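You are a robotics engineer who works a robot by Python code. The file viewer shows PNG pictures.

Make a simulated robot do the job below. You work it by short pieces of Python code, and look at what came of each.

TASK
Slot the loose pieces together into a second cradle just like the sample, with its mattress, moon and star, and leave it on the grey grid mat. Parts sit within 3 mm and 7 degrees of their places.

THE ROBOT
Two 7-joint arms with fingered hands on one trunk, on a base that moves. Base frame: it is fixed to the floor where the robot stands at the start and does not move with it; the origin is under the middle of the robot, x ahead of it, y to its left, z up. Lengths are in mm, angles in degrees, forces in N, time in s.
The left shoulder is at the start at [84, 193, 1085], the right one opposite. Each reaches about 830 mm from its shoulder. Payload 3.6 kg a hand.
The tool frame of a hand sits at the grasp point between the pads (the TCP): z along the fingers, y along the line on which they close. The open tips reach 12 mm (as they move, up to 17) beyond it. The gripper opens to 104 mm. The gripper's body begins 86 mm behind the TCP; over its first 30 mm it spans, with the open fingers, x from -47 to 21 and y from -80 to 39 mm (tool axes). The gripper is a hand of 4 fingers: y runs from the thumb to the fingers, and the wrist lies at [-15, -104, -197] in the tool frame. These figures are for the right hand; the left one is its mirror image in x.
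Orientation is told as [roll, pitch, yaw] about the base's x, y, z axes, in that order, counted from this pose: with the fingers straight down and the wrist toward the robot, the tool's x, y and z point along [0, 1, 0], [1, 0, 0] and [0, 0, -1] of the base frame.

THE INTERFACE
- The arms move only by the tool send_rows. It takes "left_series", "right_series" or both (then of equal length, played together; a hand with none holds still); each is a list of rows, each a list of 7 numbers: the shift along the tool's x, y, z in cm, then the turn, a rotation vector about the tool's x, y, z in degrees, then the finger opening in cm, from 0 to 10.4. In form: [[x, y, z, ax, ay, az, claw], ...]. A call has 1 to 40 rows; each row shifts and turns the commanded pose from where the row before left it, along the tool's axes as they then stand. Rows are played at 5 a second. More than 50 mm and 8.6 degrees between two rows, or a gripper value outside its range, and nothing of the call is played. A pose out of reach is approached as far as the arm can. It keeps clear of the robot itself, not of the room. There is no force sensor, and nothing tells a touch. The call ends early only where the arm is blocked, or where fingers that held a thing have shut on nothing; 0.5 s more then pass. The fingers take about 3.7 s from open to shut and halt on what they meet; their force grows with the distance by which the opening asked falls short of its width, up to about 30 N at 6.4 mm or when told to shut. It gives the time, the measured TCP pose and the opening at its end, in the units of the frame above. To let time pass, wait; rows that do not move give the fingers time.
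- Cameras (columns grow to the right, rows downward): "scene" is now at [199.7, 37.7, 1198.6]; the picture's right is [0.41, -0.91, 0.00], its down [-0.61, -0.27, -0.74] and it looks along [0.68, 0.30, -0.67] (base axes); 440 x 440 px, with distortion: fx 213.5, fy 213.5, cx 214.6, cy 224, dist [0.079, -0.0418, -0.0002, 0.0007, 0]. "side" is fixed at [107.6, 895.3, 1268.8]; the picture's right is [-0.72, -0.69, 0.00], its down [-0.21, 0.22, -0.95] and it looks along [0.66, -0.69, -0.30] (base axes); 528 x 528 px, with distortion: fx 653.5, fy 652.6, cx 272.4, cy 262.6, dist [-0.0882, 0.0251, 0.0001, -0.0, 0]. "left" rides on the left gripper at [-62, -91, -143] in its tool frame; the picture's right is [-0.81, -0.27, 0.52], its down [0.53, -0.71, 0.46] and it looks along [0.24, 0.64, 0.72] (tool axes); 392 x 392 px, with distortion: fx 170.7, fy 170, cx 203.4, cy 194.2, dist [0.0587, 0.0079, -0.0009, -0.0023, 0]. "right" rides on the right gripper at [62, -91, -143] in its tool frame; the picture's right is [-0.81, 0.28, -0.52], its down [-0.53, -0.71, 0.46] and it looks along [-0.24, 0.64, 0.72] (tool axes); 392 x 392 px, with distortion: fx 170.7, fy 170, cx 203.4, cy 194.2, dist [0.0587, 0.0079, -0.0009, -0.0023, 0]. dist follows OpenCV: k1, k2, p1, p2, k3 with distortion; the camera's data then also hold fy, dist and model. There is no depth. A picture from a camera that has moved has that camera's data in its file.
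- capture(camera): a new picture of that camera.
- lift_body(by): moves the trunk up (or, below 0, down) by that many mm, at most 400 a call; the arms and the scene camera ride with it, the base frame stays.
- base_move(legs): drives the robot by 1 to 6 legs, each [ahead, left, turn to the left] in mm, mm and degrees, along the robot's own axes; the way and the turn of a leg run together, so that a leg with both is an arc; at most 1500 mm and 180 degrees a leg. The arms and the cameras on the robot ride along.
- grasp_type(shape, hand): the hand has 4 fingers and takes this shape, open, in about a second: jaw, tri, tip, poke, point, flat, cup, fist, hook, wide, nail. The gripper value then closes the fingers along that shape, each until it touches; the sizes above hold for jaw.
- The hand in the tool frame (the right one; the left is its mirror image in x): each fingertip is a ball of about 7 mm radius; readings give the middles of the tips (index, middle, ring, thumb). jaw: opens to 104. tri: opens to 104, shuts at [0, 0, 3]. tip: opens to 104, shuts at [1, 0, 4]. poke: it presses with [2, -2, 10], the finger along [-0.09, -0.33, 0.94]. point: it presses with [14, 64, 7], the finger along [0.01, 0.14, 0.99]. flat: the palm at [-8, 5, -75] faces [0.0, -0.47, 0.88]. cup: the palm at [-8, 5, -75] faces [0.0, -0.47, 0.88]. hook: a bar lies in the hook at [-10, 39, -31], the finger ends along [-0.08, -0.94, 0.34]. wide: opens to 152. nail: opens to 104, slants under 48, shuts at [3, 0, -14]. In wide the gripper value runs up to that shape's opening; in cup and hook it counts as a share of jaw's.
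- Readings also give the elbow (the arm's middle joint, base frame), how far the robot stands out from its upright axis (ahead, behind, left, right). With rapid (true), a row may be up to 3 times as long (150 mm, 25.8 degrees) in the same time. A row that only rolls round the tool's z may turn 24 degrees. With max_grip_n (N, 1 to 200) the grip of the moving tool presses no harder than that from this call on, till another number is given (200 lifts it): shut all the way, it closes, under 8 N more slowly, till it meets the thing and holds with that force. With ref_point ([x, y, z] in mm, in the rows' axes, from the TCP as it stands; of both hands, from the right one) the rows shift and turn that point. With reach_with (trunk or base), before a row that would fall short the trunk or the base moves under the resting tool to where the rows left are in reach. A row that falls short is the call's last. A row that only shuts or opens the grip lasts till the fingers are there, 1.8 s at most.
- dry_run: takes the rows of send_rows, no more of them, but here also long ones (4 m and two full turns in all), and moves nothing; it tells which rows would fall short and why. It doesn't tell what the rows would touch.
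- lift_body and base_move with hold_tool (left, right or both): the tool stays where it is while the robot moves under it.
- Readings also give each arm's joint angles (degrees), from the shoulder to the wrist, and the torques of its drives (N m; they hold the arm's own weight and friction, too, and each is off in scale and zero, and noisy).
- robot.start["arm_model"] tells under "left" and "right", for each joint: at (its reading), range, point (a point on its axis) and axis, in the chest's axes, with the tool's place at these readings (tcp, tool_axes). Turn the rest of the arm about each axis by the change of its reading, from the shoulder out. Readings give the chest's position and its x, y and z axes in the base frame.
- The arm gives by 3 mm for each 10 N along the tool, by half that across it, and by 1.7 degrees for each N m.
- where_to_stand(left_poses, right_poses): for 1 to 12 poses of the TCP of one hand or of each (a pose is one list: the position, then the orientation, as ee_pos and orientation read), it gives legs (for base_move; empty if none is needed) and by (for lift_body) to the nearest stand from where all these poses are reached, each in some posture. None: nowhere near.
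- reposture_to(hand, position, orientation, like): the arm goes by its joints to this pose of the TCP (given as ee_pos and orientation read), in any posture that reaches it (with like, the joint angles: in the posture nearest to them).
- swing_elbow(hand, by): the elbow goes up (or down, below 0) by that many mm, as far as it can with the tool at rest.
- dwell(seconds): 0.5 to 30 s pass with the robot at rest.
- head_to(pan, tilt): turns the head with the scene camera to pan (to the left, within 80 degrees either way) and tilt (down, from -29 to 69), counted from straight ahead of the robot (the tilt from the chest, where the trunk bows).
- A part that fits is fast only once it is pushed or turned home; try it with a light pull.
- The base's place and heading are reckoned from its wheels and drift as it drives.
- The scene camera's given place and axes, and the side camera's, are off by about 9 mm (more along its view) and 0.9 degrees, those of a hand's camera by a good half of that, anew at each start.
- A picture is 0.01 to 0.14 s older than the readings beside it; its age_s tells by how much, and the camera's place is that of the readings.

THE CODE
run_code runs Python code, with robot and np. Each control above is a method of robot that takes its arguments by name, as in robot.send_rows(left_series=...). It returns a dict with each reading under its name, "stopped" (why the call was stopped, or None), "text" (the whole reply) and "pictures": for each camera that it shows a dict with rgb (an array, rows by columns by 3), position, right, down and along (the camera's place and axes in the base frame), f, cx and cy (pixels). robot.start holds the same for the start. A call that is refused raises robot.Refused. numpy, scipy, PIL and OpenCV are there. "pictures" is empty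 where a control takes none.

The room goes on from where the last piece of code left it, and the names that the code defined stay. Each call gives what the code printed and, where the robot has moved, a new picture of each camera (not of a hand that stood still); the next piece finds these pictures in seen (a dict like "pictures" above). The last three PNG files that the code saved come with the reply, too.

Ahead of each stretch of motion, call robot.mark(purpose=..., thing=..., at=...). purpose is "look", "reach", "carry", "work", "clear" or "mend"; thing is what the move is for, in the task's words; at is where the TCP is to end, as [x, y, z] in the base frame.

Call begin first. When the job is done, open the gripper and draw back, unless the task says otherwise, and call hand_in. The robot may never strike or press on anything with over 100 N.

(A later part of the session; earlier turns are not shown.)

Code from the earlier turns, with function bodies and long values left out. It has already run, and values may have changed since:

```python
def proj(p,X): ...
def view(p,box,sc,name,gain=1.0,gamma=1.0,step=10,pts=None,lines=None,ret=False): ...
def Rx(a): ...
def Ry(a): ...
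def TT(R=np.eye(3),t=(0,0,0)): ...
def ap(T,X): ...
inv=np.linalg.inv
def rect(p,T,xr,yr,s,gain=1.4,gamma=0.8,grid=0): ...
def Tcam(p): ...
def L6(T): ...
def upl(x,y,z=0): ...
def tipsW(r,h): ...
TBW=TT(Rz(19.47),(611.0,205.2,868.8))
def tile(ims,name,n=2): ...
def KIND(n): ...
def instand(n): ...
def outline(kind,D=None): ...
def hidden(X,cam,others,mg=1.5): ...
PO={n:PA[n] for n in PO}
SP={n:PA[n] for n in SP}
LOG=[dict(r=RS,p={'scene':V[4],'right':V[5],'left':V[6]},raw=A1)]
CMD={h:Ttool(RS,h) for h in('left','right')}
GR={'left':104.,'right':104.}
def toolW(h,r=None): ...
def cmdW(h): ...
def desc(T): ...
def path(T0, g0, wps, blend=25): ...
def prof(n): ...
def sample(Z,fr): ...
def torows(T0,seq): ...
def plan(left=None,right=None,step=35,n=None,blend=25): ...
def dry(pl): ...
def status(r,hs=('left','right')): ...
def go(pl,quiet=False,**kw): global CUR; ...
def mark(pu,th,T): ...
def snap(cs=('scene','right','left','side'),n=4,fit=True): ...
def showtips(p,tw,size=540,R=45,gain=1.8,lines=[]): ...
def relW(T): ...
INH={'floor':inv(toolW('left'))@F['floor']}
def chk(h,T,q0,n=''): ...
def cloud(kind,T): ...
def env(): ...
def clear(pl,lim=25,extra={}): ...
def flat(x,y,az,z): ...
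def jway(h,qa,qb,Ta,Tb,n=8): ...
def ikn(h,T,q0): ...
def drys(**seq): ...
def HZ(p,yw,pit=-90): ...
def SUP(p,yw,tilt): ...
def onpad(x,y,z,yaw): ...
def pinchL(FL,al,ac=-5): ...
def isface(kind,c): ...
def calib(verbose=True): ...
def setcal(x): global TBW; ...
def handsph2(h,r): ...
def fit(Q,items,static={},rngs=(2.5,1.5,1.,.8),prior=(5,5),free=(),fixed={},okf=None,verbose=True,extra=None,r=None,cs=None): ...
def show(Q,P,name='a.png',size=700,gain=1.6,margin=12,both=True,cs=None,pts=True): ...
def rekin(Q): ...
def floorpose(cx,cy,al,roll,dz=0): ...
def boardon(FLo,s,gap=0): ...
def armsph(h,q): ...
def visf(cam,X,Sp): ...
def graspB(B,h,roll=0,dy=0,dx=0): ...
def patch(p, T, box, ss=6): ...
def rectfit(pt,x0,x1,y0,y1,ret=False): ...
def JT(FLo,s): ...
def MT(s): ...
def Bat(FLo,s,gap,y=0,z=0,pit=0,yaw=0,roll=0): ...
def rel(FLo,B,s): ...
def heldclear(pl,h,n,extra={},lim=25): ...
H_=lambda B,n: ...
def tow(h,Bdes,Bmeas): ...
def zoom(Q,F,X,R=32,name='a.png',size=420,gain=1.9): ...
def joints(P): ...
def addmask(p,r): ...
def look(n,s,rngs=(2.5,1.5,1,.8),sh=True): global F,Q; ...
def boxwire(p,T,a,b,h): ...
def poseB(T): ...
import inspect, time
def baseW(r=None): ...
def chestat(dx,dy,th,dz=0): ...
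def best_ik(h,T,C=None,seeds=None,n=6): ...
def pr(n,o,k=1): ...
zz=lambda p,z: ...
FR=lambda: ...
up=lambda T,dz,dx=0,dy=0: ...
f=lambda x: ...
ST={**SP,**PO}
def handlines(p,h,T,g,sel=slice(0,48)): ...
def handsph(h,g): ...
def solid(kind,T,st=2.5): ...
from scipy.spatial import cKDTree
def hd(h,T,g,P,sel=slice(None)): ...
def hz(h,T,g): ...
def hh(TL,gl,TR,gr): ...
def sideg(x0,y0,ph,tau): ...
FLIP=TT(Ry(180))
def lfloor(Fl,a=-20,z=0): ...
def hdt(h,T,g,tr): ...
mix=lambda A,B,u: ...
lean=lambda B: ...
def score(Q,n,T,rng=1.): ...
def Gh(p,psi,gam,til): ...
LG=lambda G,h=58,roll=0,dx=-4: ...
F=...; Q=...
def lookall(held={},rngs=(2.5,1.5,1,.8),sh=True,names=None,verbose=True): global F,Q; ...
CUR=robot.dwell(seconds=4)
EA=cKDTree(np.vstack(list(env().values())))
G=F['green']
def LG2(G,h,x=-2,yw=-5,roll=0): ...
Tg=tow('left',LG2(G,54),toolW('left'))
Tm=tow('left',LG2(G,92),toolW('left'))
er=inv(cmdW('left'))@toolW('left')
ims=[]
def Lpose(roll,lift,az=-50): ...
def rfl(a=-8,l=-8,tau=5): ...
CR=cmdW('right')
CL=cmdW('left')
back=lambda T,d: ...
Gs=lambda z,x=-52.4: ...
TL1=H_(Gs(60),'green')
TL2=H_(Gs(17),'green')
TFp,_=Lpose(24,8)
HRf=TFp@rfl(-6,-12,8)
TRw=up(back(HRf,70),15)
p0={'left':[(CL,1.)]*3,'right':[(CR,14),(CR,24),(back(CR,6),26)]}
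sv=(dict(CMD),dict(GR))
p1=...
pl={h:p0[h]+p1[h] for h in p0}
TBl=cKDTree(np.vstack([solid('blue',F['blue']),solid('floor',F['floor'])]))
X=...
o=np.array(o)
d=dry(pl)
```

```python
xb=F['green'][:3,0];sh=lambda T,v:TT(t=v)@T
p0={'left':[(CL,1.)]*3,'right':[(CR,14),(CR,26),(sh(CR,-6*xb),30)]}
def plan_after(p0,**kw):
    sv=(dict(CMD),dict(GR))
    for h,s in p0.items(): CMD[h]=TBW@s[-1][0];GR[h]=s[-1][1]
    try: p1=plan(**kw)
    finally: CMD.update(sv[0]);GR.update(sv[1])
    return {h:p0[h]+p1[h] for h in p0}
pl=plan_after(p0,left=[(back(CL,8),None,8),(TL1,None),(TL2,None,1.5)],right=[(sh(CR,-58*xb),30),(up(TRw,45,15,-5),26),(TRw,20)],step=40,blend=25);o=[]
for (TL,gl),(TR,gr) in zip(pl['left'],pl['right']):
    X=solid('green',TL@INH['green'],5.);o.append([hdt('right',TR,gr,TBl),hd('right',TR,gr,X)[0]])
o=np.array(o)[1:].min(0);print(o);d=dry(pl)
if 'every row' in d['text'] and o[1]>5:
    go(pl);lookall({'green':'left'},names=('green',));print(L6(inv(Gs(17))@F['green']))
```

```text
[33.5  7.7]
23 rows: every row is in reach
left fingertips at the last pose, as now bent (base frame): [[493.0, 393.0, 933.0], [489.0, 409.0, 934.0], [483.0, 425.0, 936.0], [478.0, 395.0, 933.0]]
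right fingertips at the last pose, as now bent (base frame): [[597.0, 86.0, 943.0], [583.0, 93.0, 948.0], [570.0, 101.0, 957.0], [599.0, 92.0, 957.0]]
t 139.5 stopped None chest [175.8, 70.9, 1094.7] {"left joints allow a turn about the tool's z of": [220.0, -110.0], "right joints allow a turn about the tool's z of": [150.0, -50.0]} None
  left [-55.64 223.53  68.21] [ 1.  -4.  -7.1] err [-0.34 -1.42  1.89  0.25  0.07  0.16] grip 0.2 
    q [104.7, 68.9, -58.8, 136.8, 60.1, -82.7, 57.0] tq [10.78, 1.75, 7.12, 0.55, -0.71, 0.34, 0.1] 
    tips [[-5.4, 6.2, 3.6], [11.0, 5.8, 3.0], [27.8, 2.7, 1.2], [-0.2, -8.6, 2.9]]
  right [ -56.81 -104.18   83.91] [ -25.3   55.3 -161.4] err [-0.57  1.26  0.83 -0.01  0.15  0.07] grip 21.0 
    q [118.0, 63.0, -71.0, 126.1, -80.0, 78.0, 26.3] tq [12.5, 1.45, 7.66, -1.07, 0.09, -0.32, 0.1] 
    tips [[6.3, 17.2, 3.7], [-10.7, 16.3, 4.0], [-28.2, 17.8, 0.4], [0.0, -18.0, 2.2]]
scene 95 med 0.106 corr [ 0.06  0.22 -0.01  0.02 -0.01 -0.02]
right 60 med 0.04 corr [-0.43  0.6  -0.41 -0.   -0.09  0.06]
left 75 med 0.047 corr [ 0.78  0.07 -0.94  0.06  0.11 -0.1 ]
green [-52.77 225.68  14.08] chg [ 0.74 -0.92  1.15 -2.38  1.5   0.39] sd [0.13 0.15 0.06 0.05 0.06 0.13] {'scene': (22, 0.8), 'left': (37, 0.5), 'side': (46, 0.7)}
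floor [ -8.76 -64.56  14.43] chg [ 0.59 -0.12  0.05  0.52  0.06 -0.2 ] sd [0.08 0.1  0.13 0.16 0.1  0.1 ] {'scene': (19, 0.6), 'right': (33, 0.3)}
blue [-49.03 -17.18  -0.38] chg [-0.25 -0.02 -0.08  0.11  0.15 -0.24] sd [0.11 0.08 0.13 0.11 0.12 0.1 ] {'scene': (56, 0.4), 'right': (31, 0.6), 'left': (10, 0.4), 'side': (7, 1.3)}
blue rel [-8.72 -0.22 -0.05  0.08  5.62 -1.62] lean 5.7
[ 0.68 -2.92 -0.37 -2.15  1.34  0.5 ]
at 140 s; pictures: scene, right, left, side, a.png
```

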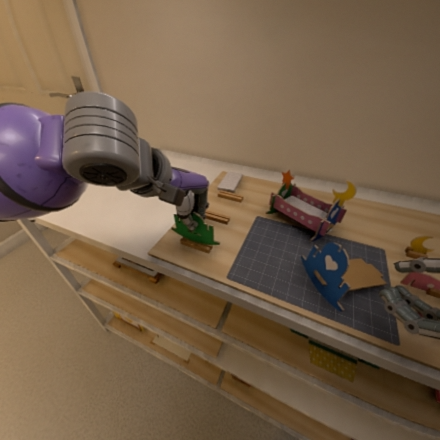

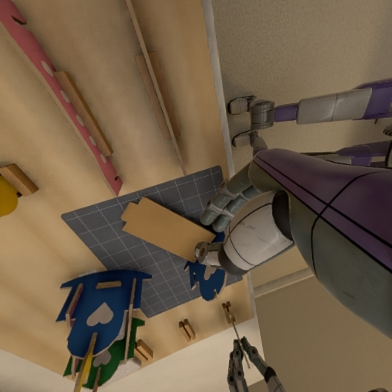

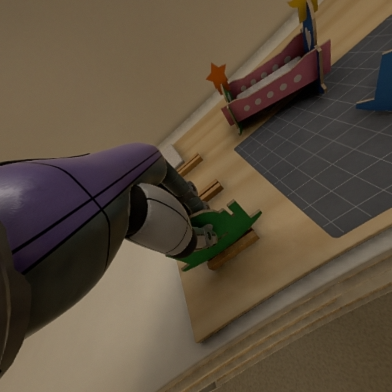

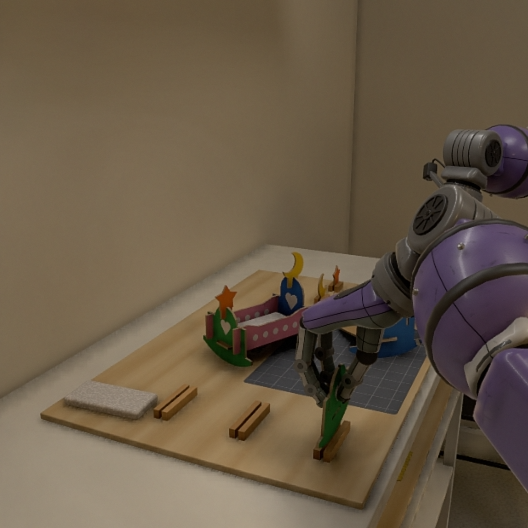

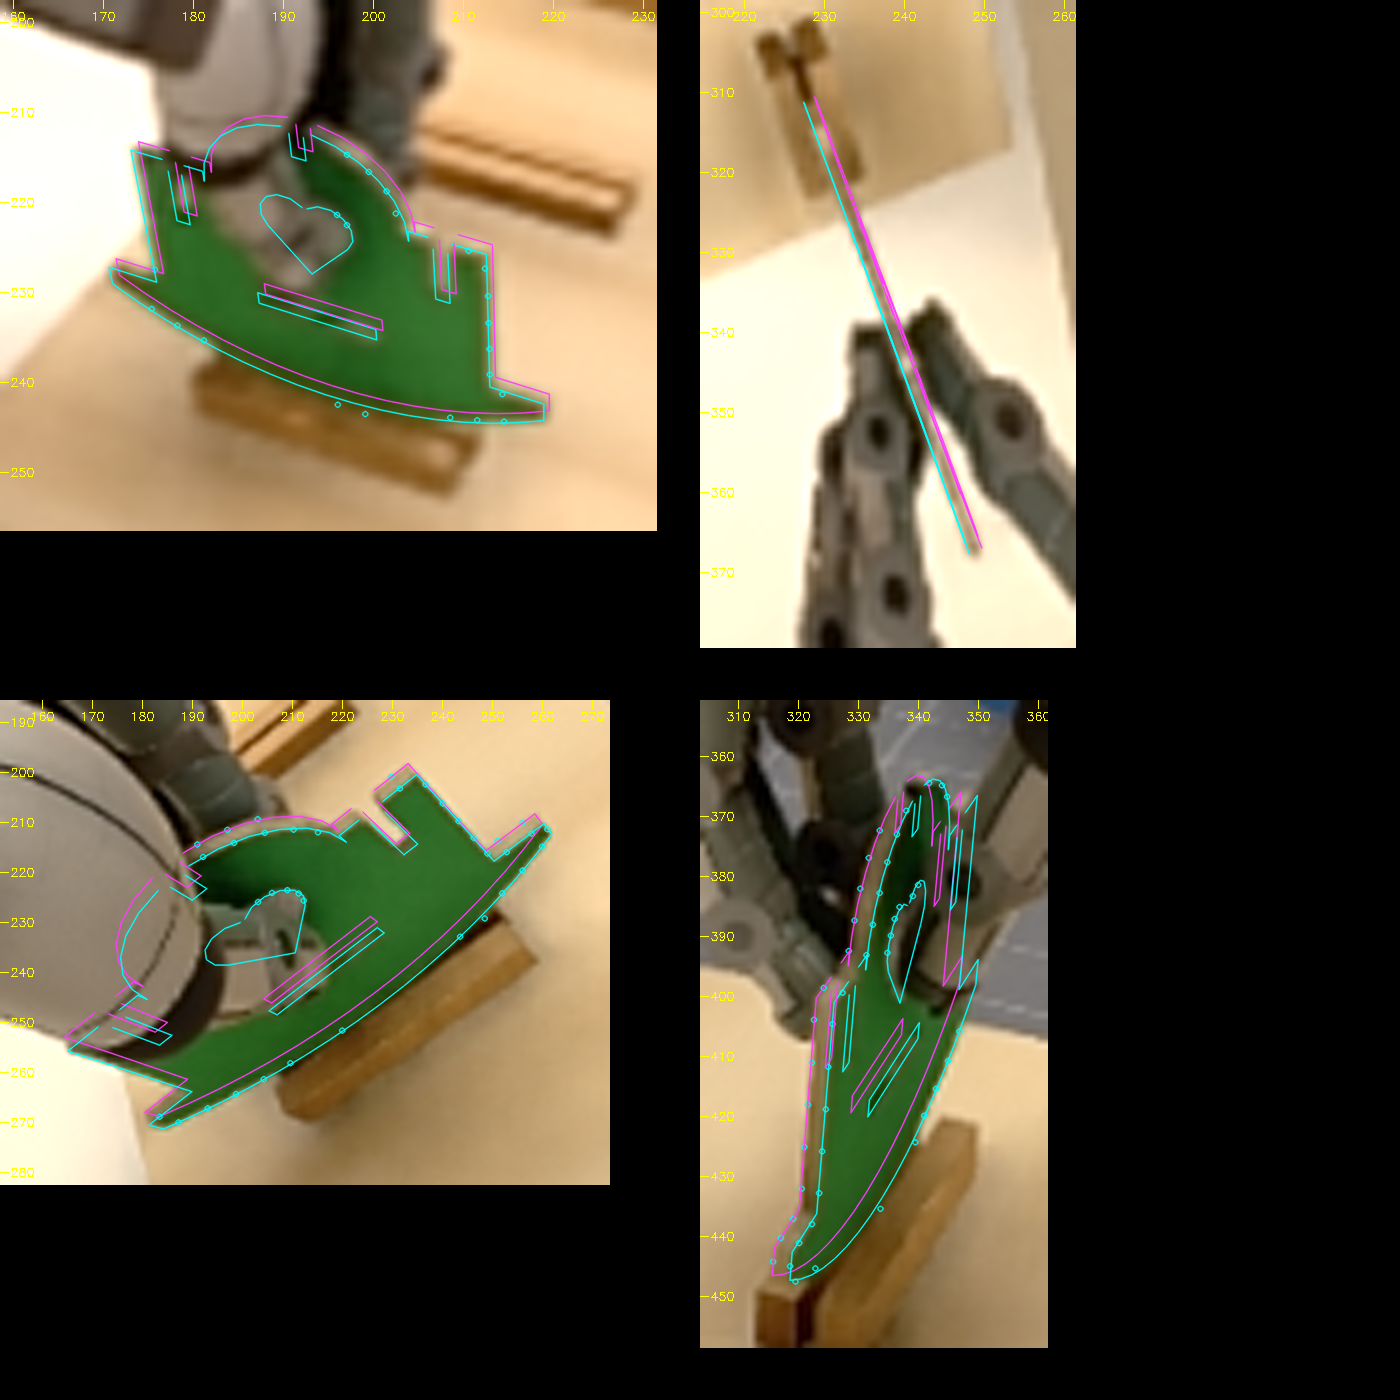

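```python
INH['green']=inv(toolW('left'))@F['green'];G=F['green']
pl={'left':[(tow('left',Gs(z),G),1.) for z in(13,10.5,8)]}
mark('mend','green end board',tow('left',Gs(0),G));go(pl)
lookall({'green':'left'},names=('green',));print(L6(inv(Gs(8))@F['green']),'slip',L6(inv(INH['green'])@inv(toolW('left'))@F['green']))
```

```text
t 140.4 stopped None chest [175.9, 70.9, 1094.7] {"left joints allow a turn about the tool's z of": [220.0, -110.0]} None
  left [-53.03 224.62  61.31] [-0.  -2.1 -8.3] err [ 0.94 -1.38  2.8   0.08 -0.14  0.06] grip 0.2 
    q [104.0, 68.7, -58.8, 134.9, 62.0, -81.2, 54.7] tq [10.65, 2.12, 7.08, 1.37, -0.74, 0.49, 0.13] 
    tips [[-5.4, 6.2, 3.6], [11.0, 5.8, 3.0], [27.8, 2.7, 1.2], [-0.2, -8.6, 2.9]]
scene 95 med 0.108 corr [ 0.19  0.23 -0.07  0.02 -0.04 -0.02]
right 60 med 0.039 corr [-0.42  0.66 -0.47 -0.01 -0.1   0.04]
left 79 med 0.044 corr [-0.18 -0.12 -0.41  0.05  0.13 -0.02]
green [-52.25 224.36   7.83] chg [-1.68  0.73 -0.23 -0.22  0.05 -0.12] sd [0.13 0.13 0.07 0.06 0.06 0.13] {'scene': (26, 0.7), 'left': (38, 0.7), 'side': (48, 0.6)}
floor [ -8.75 -64.55  14.37] chg [ 0.02  0.02 -0.05  0.02 -0.03  0.02] sd [0.07 0.1  0.13 0.15 0.1  0.1 ] {'scene': (19, 0.7), 'right': (33, 0.3)}
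blue [-49.02 -17.16  -0.44] chg [-0.02 -0.06  0.01 -0.13  0.03 -0.05] sd [0.1  0.08 0.14 0.11 0.13 0.1 ] {'scene': (56, 0.5), 'right': (31, 0.6), 'left': (12, 0.3)}
blue rel [-8.76 -0.22 -0.02  0.05  5.47 -1.61] lean 5.8
[-0.64 -0.17  0.15 -0.36  0.14 -0.36] slip [-1.68  0.73 -0.23 -0.22  0.05 -0.12]
at 140 s; pictures: scene, left, side, a.png
```

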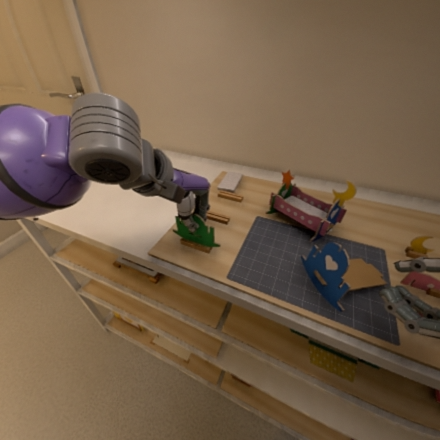

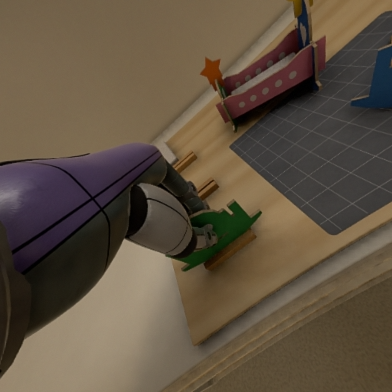

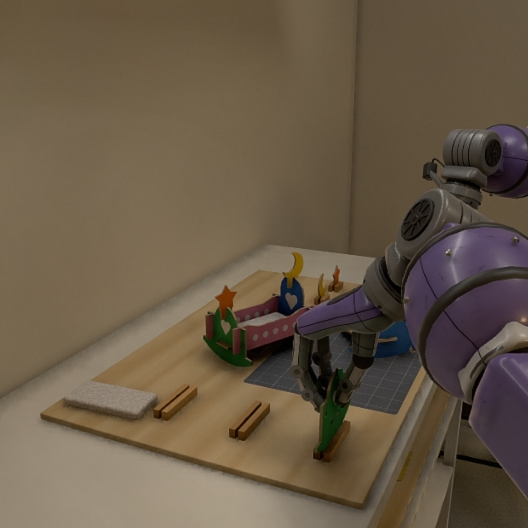

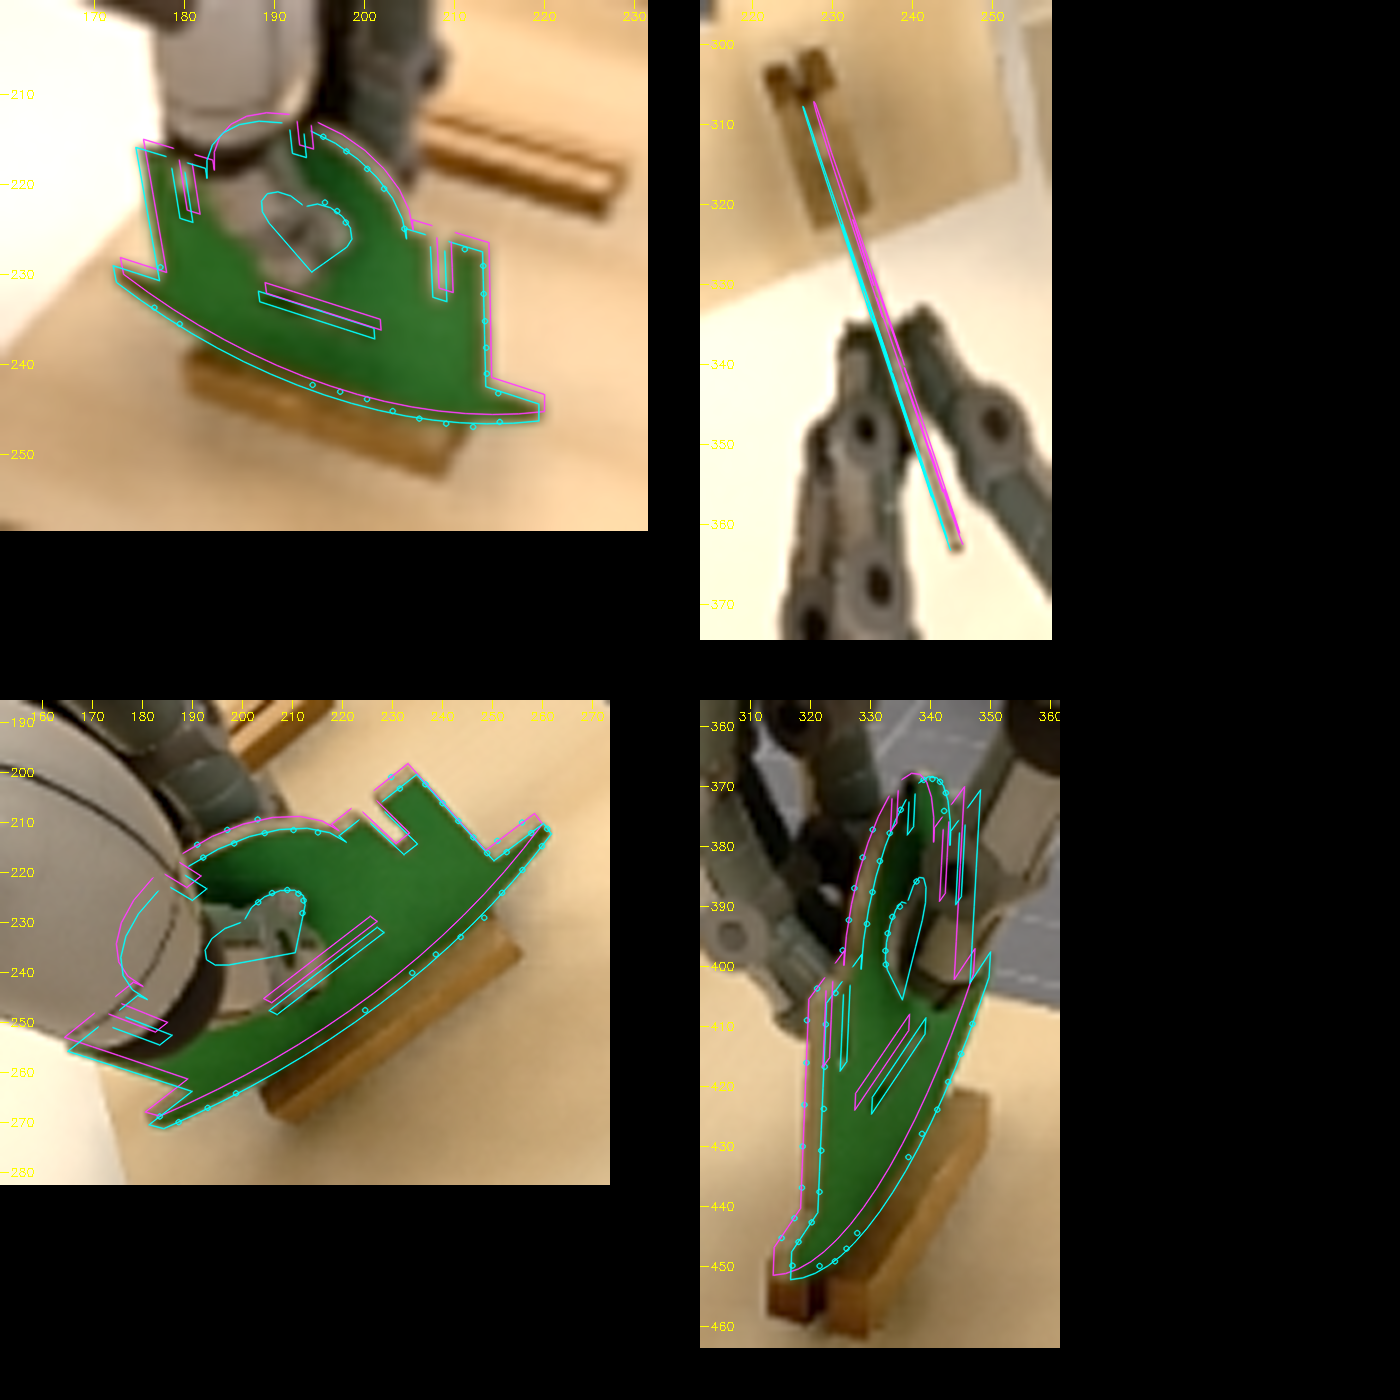

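```python
def toolC(h): p=Q[h];return Tcam(p)@inv(p['kin'])@toolW(h)
def tipsC(h): return ap(toolC(h),np.array(CUR[h+'_fingertips']))
G=F['green'];print('tips',ap(inv(G),tipsC('left')),L6(inv(LG2(G,54))@toolC('left')))
C=tow('left',Gs(.3),G)
p0={'left':[(tow('left',Gs(z),G),1.) for z in(5,2,.3)]+[(C,1.),(C,14),(C,24),(up(C,4),26)]}
GB=F['blue']@FLIP;TLb=LG2(GB,125,x=-8,roll=12);print(desc(TLb),desc(LG2(GB,52,roll=12)))
pl=plan_after(p0,left=[(up(C,58),26,1.3),(up(mix(C,TLb,.6),45),26),(TLb,26)],step=40,blend=20)
X=solid('green',Gs(0));print([(hd('left',T,g,X)[0],hdt('left',T,g,TBl),hh(T,g,cmdW('right'),20)[0]) for T,g in pl['left'][5:]])
d=dry(pl)
if 'every row' in d['text']:
    mark('mend','blue end board',TLb);go(pl);F['green']=Gs(-.4)
    Q=snap();F=fit(Q,F,static=ST,extra=joints,okf=lambda n:instand(n) if n=='green' else None);show(Q,F,'a.png')
    print(ap(inv(F['blue']),tipsC('left')),L6(inv(TLb)@toolC('left')))
```

```text
tips [[-6.81 50.39  4.78]
 [ 9.47 51.04  6.8 ]
 [26.54 52.82  6.18]
 [ 0.53 50.66 -9.1 ]] [ 1.39 -1.78  0.18 -1.74  0.18  3.54]
[-46.91 -33.05 123.8 ] [ 11.63   5.81 -55.95] [-46.79 -23.41  51.19] [ 11.63   5.81 -55.95]
[(10.0, 192.7, 268.8), (11.0, 193.5, 270.6), (11.0, 195.1, 273.4), (11.0, 199.8, 277.4), (20.3, 203.6, 279.8), (33.5, 180.8, 264.2), (54.3, 147.4, 229.2), (73.8, 117.0, 191.9), (100.1, 85.7, 156.5), (127.1, 56.5, 120.8), (153.4, 27.6, 83.5), (177.5, 13.9, 53.2), (192.5, 18.2, 35.4), (197.7, 20.4, 29.7)]
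19 rows: every row is in reach
left fingertips at the last pose, as now bent (base frame): [[579.0, 150.0, 984.0], [588.0, 163.0, 988.0], [596.0, 178.0, 994.0], [571.0, 163.0, 988.0]]
t 145.9 stopped None chest [175.9, 71.0, 1095.6] {"left joints allow a turn about the tool's z of": [140.0, -70.0]} None
  left [-48.93 -32.81 122.51] [ 11.6   6.  -56.1] err [-1.79 -1.19  1.07  0.15 -0.01  0.19] grip 23.6 
    q [122.8, 19.4, -68.2, 110.0, 71.5, -89.2, 26.5] tq [15.71, -0.82, 8.07, 0.85, -0.45, 0.43, 0.2] 
    tips [[-6.1, 19.7, 4.1], [11.2, 20.6, 3.0], [28.1, 21.0, -0.3], [0.2, -20.5, 3.4]]
scene 90 med 0.099 corr [-0.1   0.49  0.14  0.04 -0.   -0.04]
right 59 med 0.038 corr [-0.43  0.69 -0.52 -0.   -0.09  0.04]
left 77 med 0.112 corr [ 1.57 -0.21 -0.49  0.05  0.1  -0.06]
green [-52.11 224.57  -0.12] chg [-0.43  0.28  0.29 -0.08 -0.39 -0.7 ] sd [0.31 0.15 0.08 0.08 0.08 0.27] {'scene': (35, 0.4), 'side': (47, 0.6)}
floor [ -8.46 -64.47  14.16] chg [ 0.16  0.26 -0.18 -0.19  0.    0.03] sd [0.06 0.07 0.1  0.14 0.08 0.09] {'scene': (20, 0.4), 'right': (34, 0.4), 'left': (23, 0.4), 'side': (9, 0.7)}
blue [-49.4  -16.68  -0.43] chg [-0.01 -0.05  0.6  -2.38  0.62  0.12] sd [0.16 0.08 0.1  0.08 0.09 0.13] {'scene': (56, 0.4), 'right': (25, 0.5), 'left': (41, 0.4), 'side': (15, 0.6)}
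[[ 18.57 117.93 -13.6 ]
 [  2.06 122.71 -16.01]
 [-13.66 129.54 -17.75]
 [  8.51 118.44  25.83]] [-3.78 -1.77  1.67  0.15 -0.08  0.23]
at 146 s; pictures: scene, left, side, a.png
```

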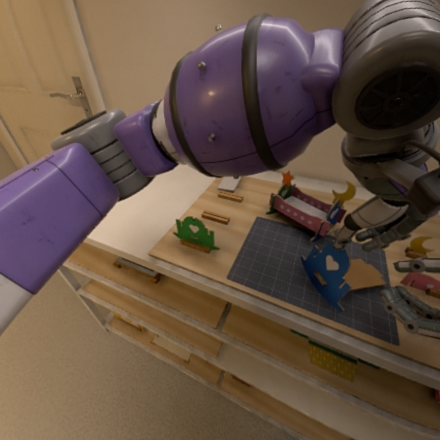

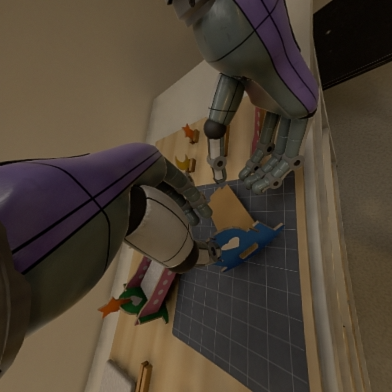

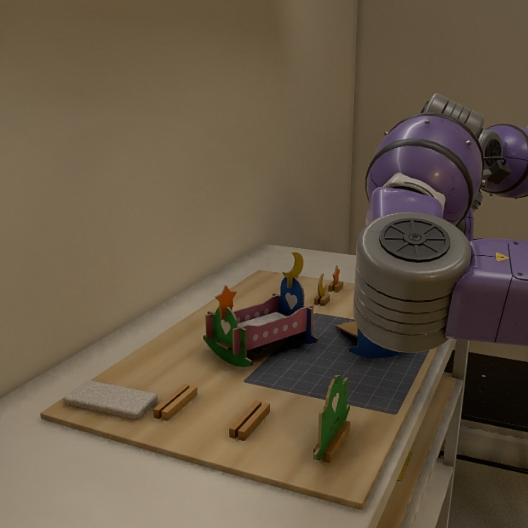

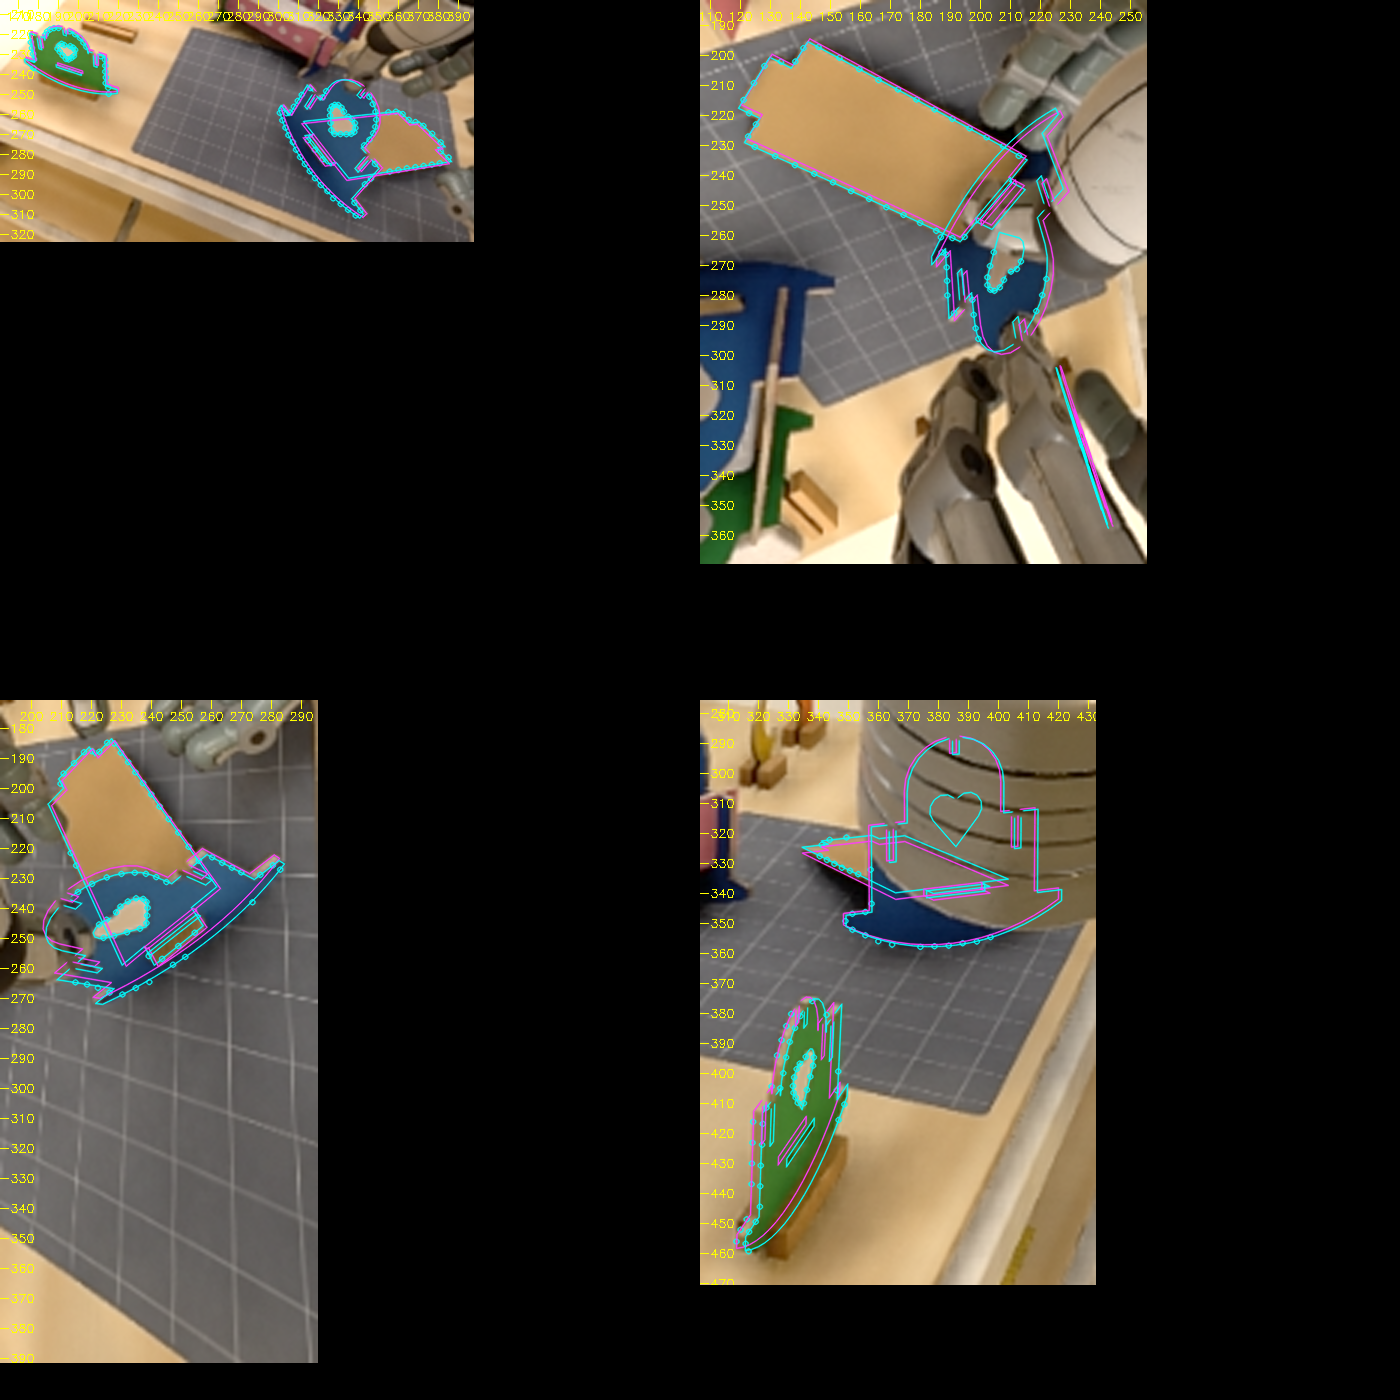

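```python
PO['green']=F.pop('green');ST={**SP,**PO}
GB=F['blue']@FLIP;Tc=toolC('left')
Tg=tow('left',LG2(GB,52,x=-2,yw=-7,roll=12),Tc);Tm=tow('left',LG2(GB,108,x=-6,yw=-6,roll=12),Tc)
pl=plan(left=[(Tm,26,1.5),(Tg,16)],step=22,blend=8);er=inv(cmdW('left'))@Tc
TBl=cKDTree(np.vstack([solid('blue',F['blue']),solid('floor',F['floor'])]))
o=np.array([(hdt('left',T@er,g,TBl),hh(T@er,g,cmdW('right'),20)[0]) for T,g in pl['left']]);print(o.T)
d=dry(pl)
if 'every row' in d['text'] and o[:,0].min()>3 and o[:,1].min()>8:
    mark('mend','blue end board',Tg);go(pl);lookall()
    print(ap(inv(F['blue']),tipsC('left')),ap(inv(F['blue']),tipsW(CUR,'left')))
```

```text
[[15.4 12.8 10.1  8.4  7.   6.1  5.9]
 [25.8 22.8 17.3 11.5 12.4 13.2 13.6]]
7 rows: every row is in reach
left fingertips at the last pose, as now bent (base frame): [[592.0, 151.0, 911.0], [602.0, 164.0, 914.0], [614.0, 175.0, 921.0], [563.0, 180.0, 919.0]]
t 147.8 stopped None chest [175.9, 71.0, 1095.6] {"left joints allow a turn about the tool's z of": [150.0, -90.0]} None
  left [-43.12 -24.79  51.71] [ 11.    8.  -57.1] err [-1.55 -0.28  1.06  0.06 -0.2  -0.06] grip 17.3 
    q [115.3, 21.8, -72.8, 111.6, 65.4, -84.9, 24.5] tq [15.93, -1.86, 8.11, 1.37, -0.49, 0.4, 0.18] 
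    tips [[-5.5, 14.2, 3.1], [11.0, 16.0, 4.1], [28.1, 16.0, -0.7], [-0.2, -15.9, 2.5]]
scene 87 med 0.104 corr [-0.53  0.23  0.25  0.02  0.05 -0.05]
right 44 med 0.047 corr [-0.67  0.57 -0.55 -0.03 -0.04  0.06]
left 72 med 0.084 corr [ 1.12 -0.2  -0.97 -0.02  0.04 -0.06]
floor [ -5.84 -68.47  13.6 ] chg [ 4.76 -0.62  0.38  0.04 -0.38 -0.6 ] sd [0.07 0.09 0.11 0.17 0.12 0.12] {'right': (29, 0.4), 'left': (14, 0.3), 'side': (10, 0.9)}
blue [-49.71 -16.46   0.15] chg [  0.1    0.52   0.44 -11.86   0.4    0.01] sd [0.21 0.17 0.19 0.19 0.14 0.16] {'scene': (15, 0.3), 'left': (25, 0.4)}
blue rel [-9.36  0.09 -0.01 -0.02 -9.15 -0.03] lean 20.1
[[  7.93  50.31  -5.38]
 [ -8.08  53.45  -8.62]
 [-23.72  61.87  -8.83]
 [ -0.83  45.89  23.57]] [[  6.63  50.81  -6.35]
 [ -9.37  53.96  -9.59]
 [-25.01  62.39  -9.79]
 [ -2.14  46.36  22.59]]
at 148 s; pictures: scene, left, side, a.png
```

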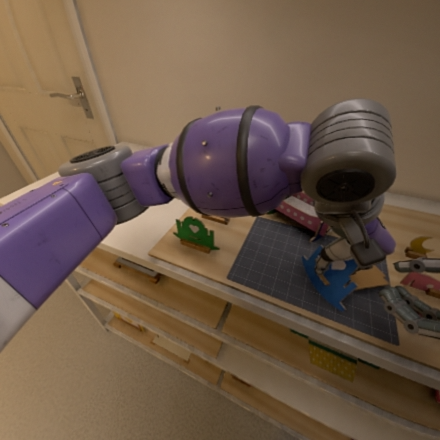

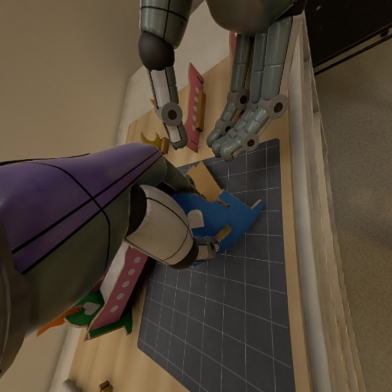

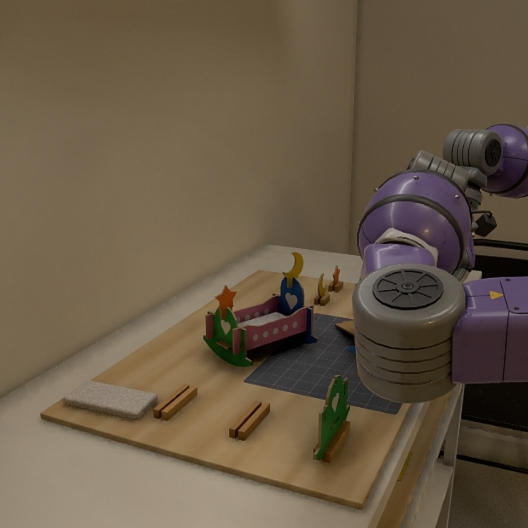

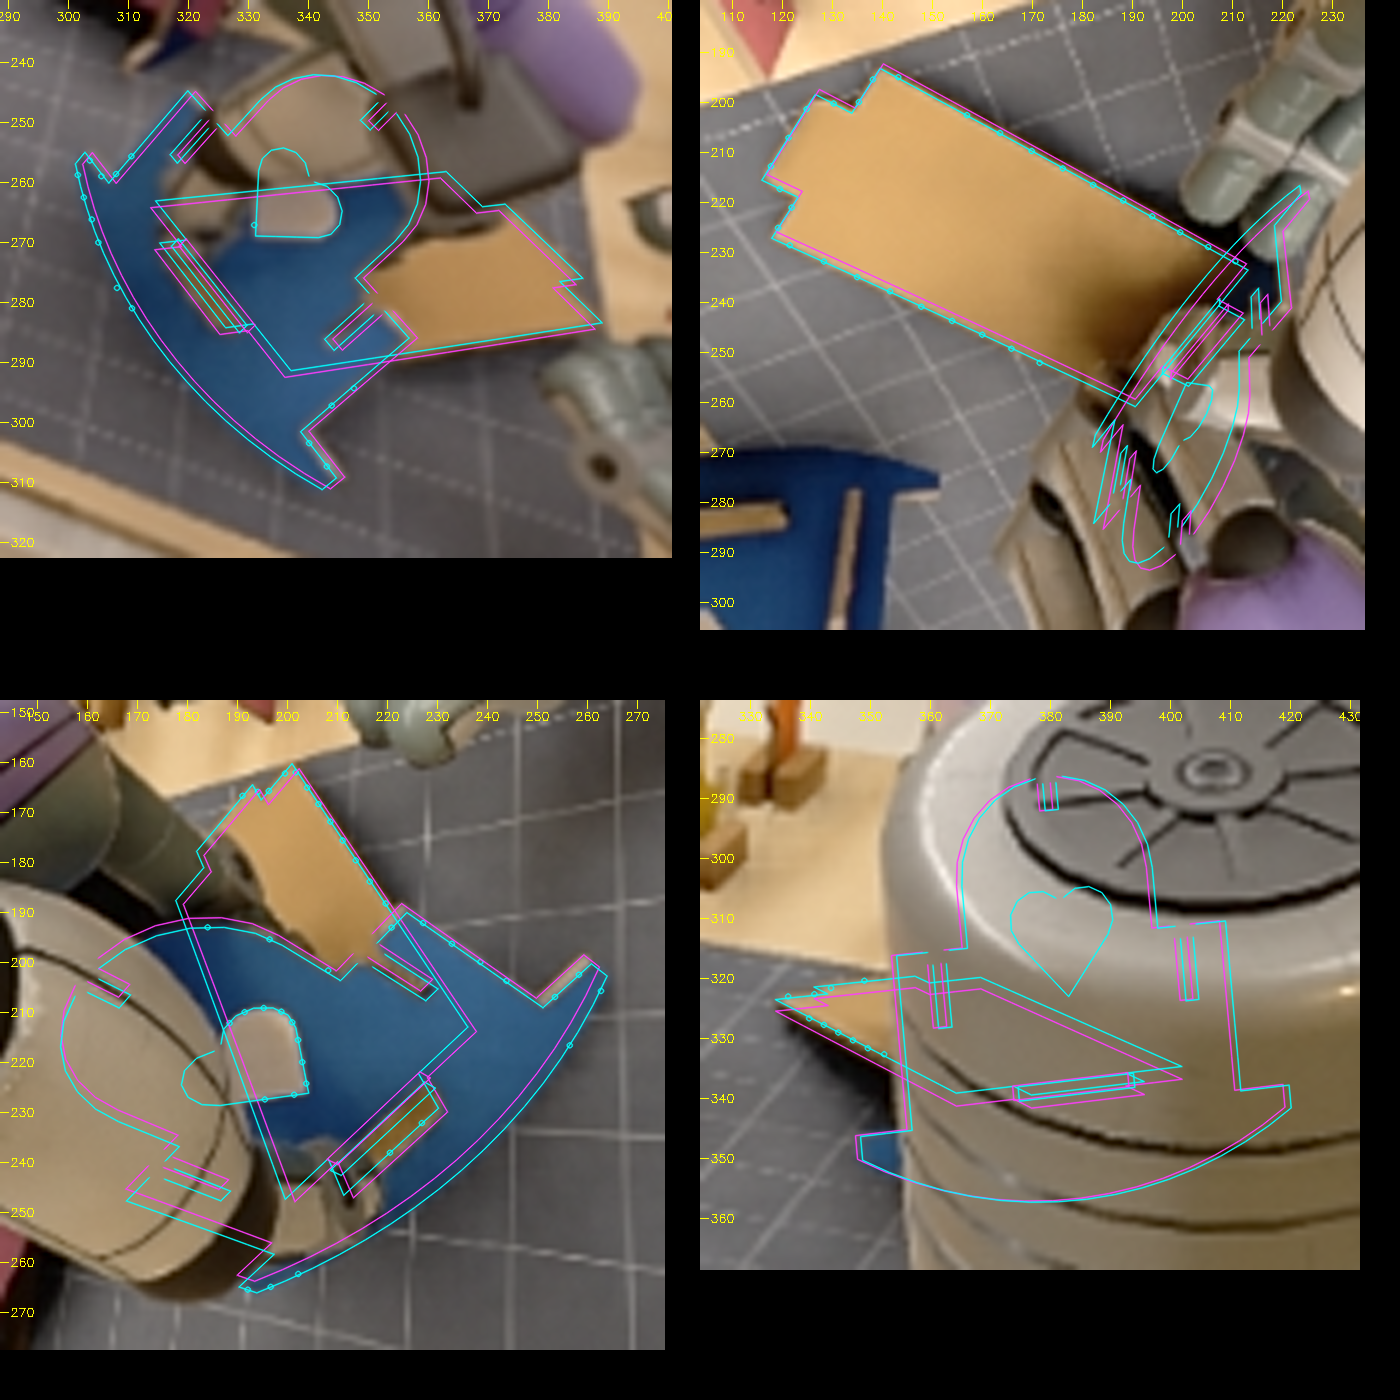

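```python
C=cmdW('left');ax=np.array([np.cos(np.radians(-50)),np.sin(np.radians(-50)),0]);nr=np.array([-ax[1],ax[0],0])
S_=lambda a,z:TT(t=ax*a+[0,0,z])@C
p={'left':[(S_(.3,0),13),(S_(1.2,.3),1.),(S_(2.3,.8),1.),(S_(3.5,1.5),1.),(S_(3.5,1.5),1.),(S_(3.5,1.5),1.)]}
go(p,max_grip_n=8)
Q=snap()
for p_ in Q.values(): addmask(p_,CUR)
Tc=toolC('left')
cand=[Tc@inv(LG2(np.eye(4),53,x=-1,yw=yw,roll=12)@TT(Rx(pi),(0,dy,0)))@FLIP for yw in(-15,-11,-7,-3) for pi in(-8,-4,0,4,8) for dy in(-3,-1.5,0)]
sc=[score(Q,'blue',B,1.5) for B in cand];print(max(sc));g=dict(F);g['blue']=cand[int(np.argmax(sc))]
F=fit(Q,g,static=ST,extra=joints);print(rel(F['floor'],F['blue'],-1),'lean',lean(F['blue']));print(ap(inv(F['blue']),tipsC('left')))
show(Q,F,'a.png')
```

```text
t 152.4 stopped None chest [175.9, 71.0, 1095.6] {"left joints allow a turn about the tool's z of": [140.0, -90.0]} None
  left [-41.02 -27.55  52.51] [ 11.    8.  -57.1] err [-1.85 -0.2   1.71  0.06 -0.2  -0.06] grip 1.0 
    q [115.4, 21.3, -72.7, 110.8, 65.4, -84.9, 24.2] tq [16.83, -1.35, 8.19, 1.7, -0.52, 0.36, 0.1] 
    tips [[-7.0, 5.3, 4.0], [10.4, 4.1, 3.0], [28.0, 0.9, 0.6], [-1.0, -8.4, 2.7]]
scene 87 med 0.1 corr [-0.12  0.32  0.09  0.03  0.   -0.04]
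right 48 med 0.045 corr [-0.58  0.59 -0.49 -0.02 -0.07  0.05]
left 75 med 0.068 corr [ 0.53  0.42 -0.56  0.1   0.06 -0.13]
36.19060309287338
floor [ -4.77 -70.55  14.67] chg [ 2.05 -0.52  1.48 -1.4   0.7   0.23] sd [0.06 0.08 0.1  0.15 0.09 0.11] {'right': (31, 0.5), 'left': (12, 0.4), 'side': (9, 0.8)}
blue [-47.34 -21.07   0.95] chg [ 0.78  0.93  1.52 -0.84 -0.63  1.01] sd [0.16 0.16 0.15 0.15 0.11 0.13] {'scene': (18, 0.3), 'left': (27, 0.5), 'side': (3, 0.2)}
[-6.91 -0.25  0.11  0.07  2.82  2.89] lean 8.8
[[  7.97  46.55  -4.46]
 [ -8.69  51.49  -6.25]
 [-25.6   57.82  -6.04]
 [  0.03  49.05   8.04]]
at 152 s; pictures: scene, left, side, a.png
```

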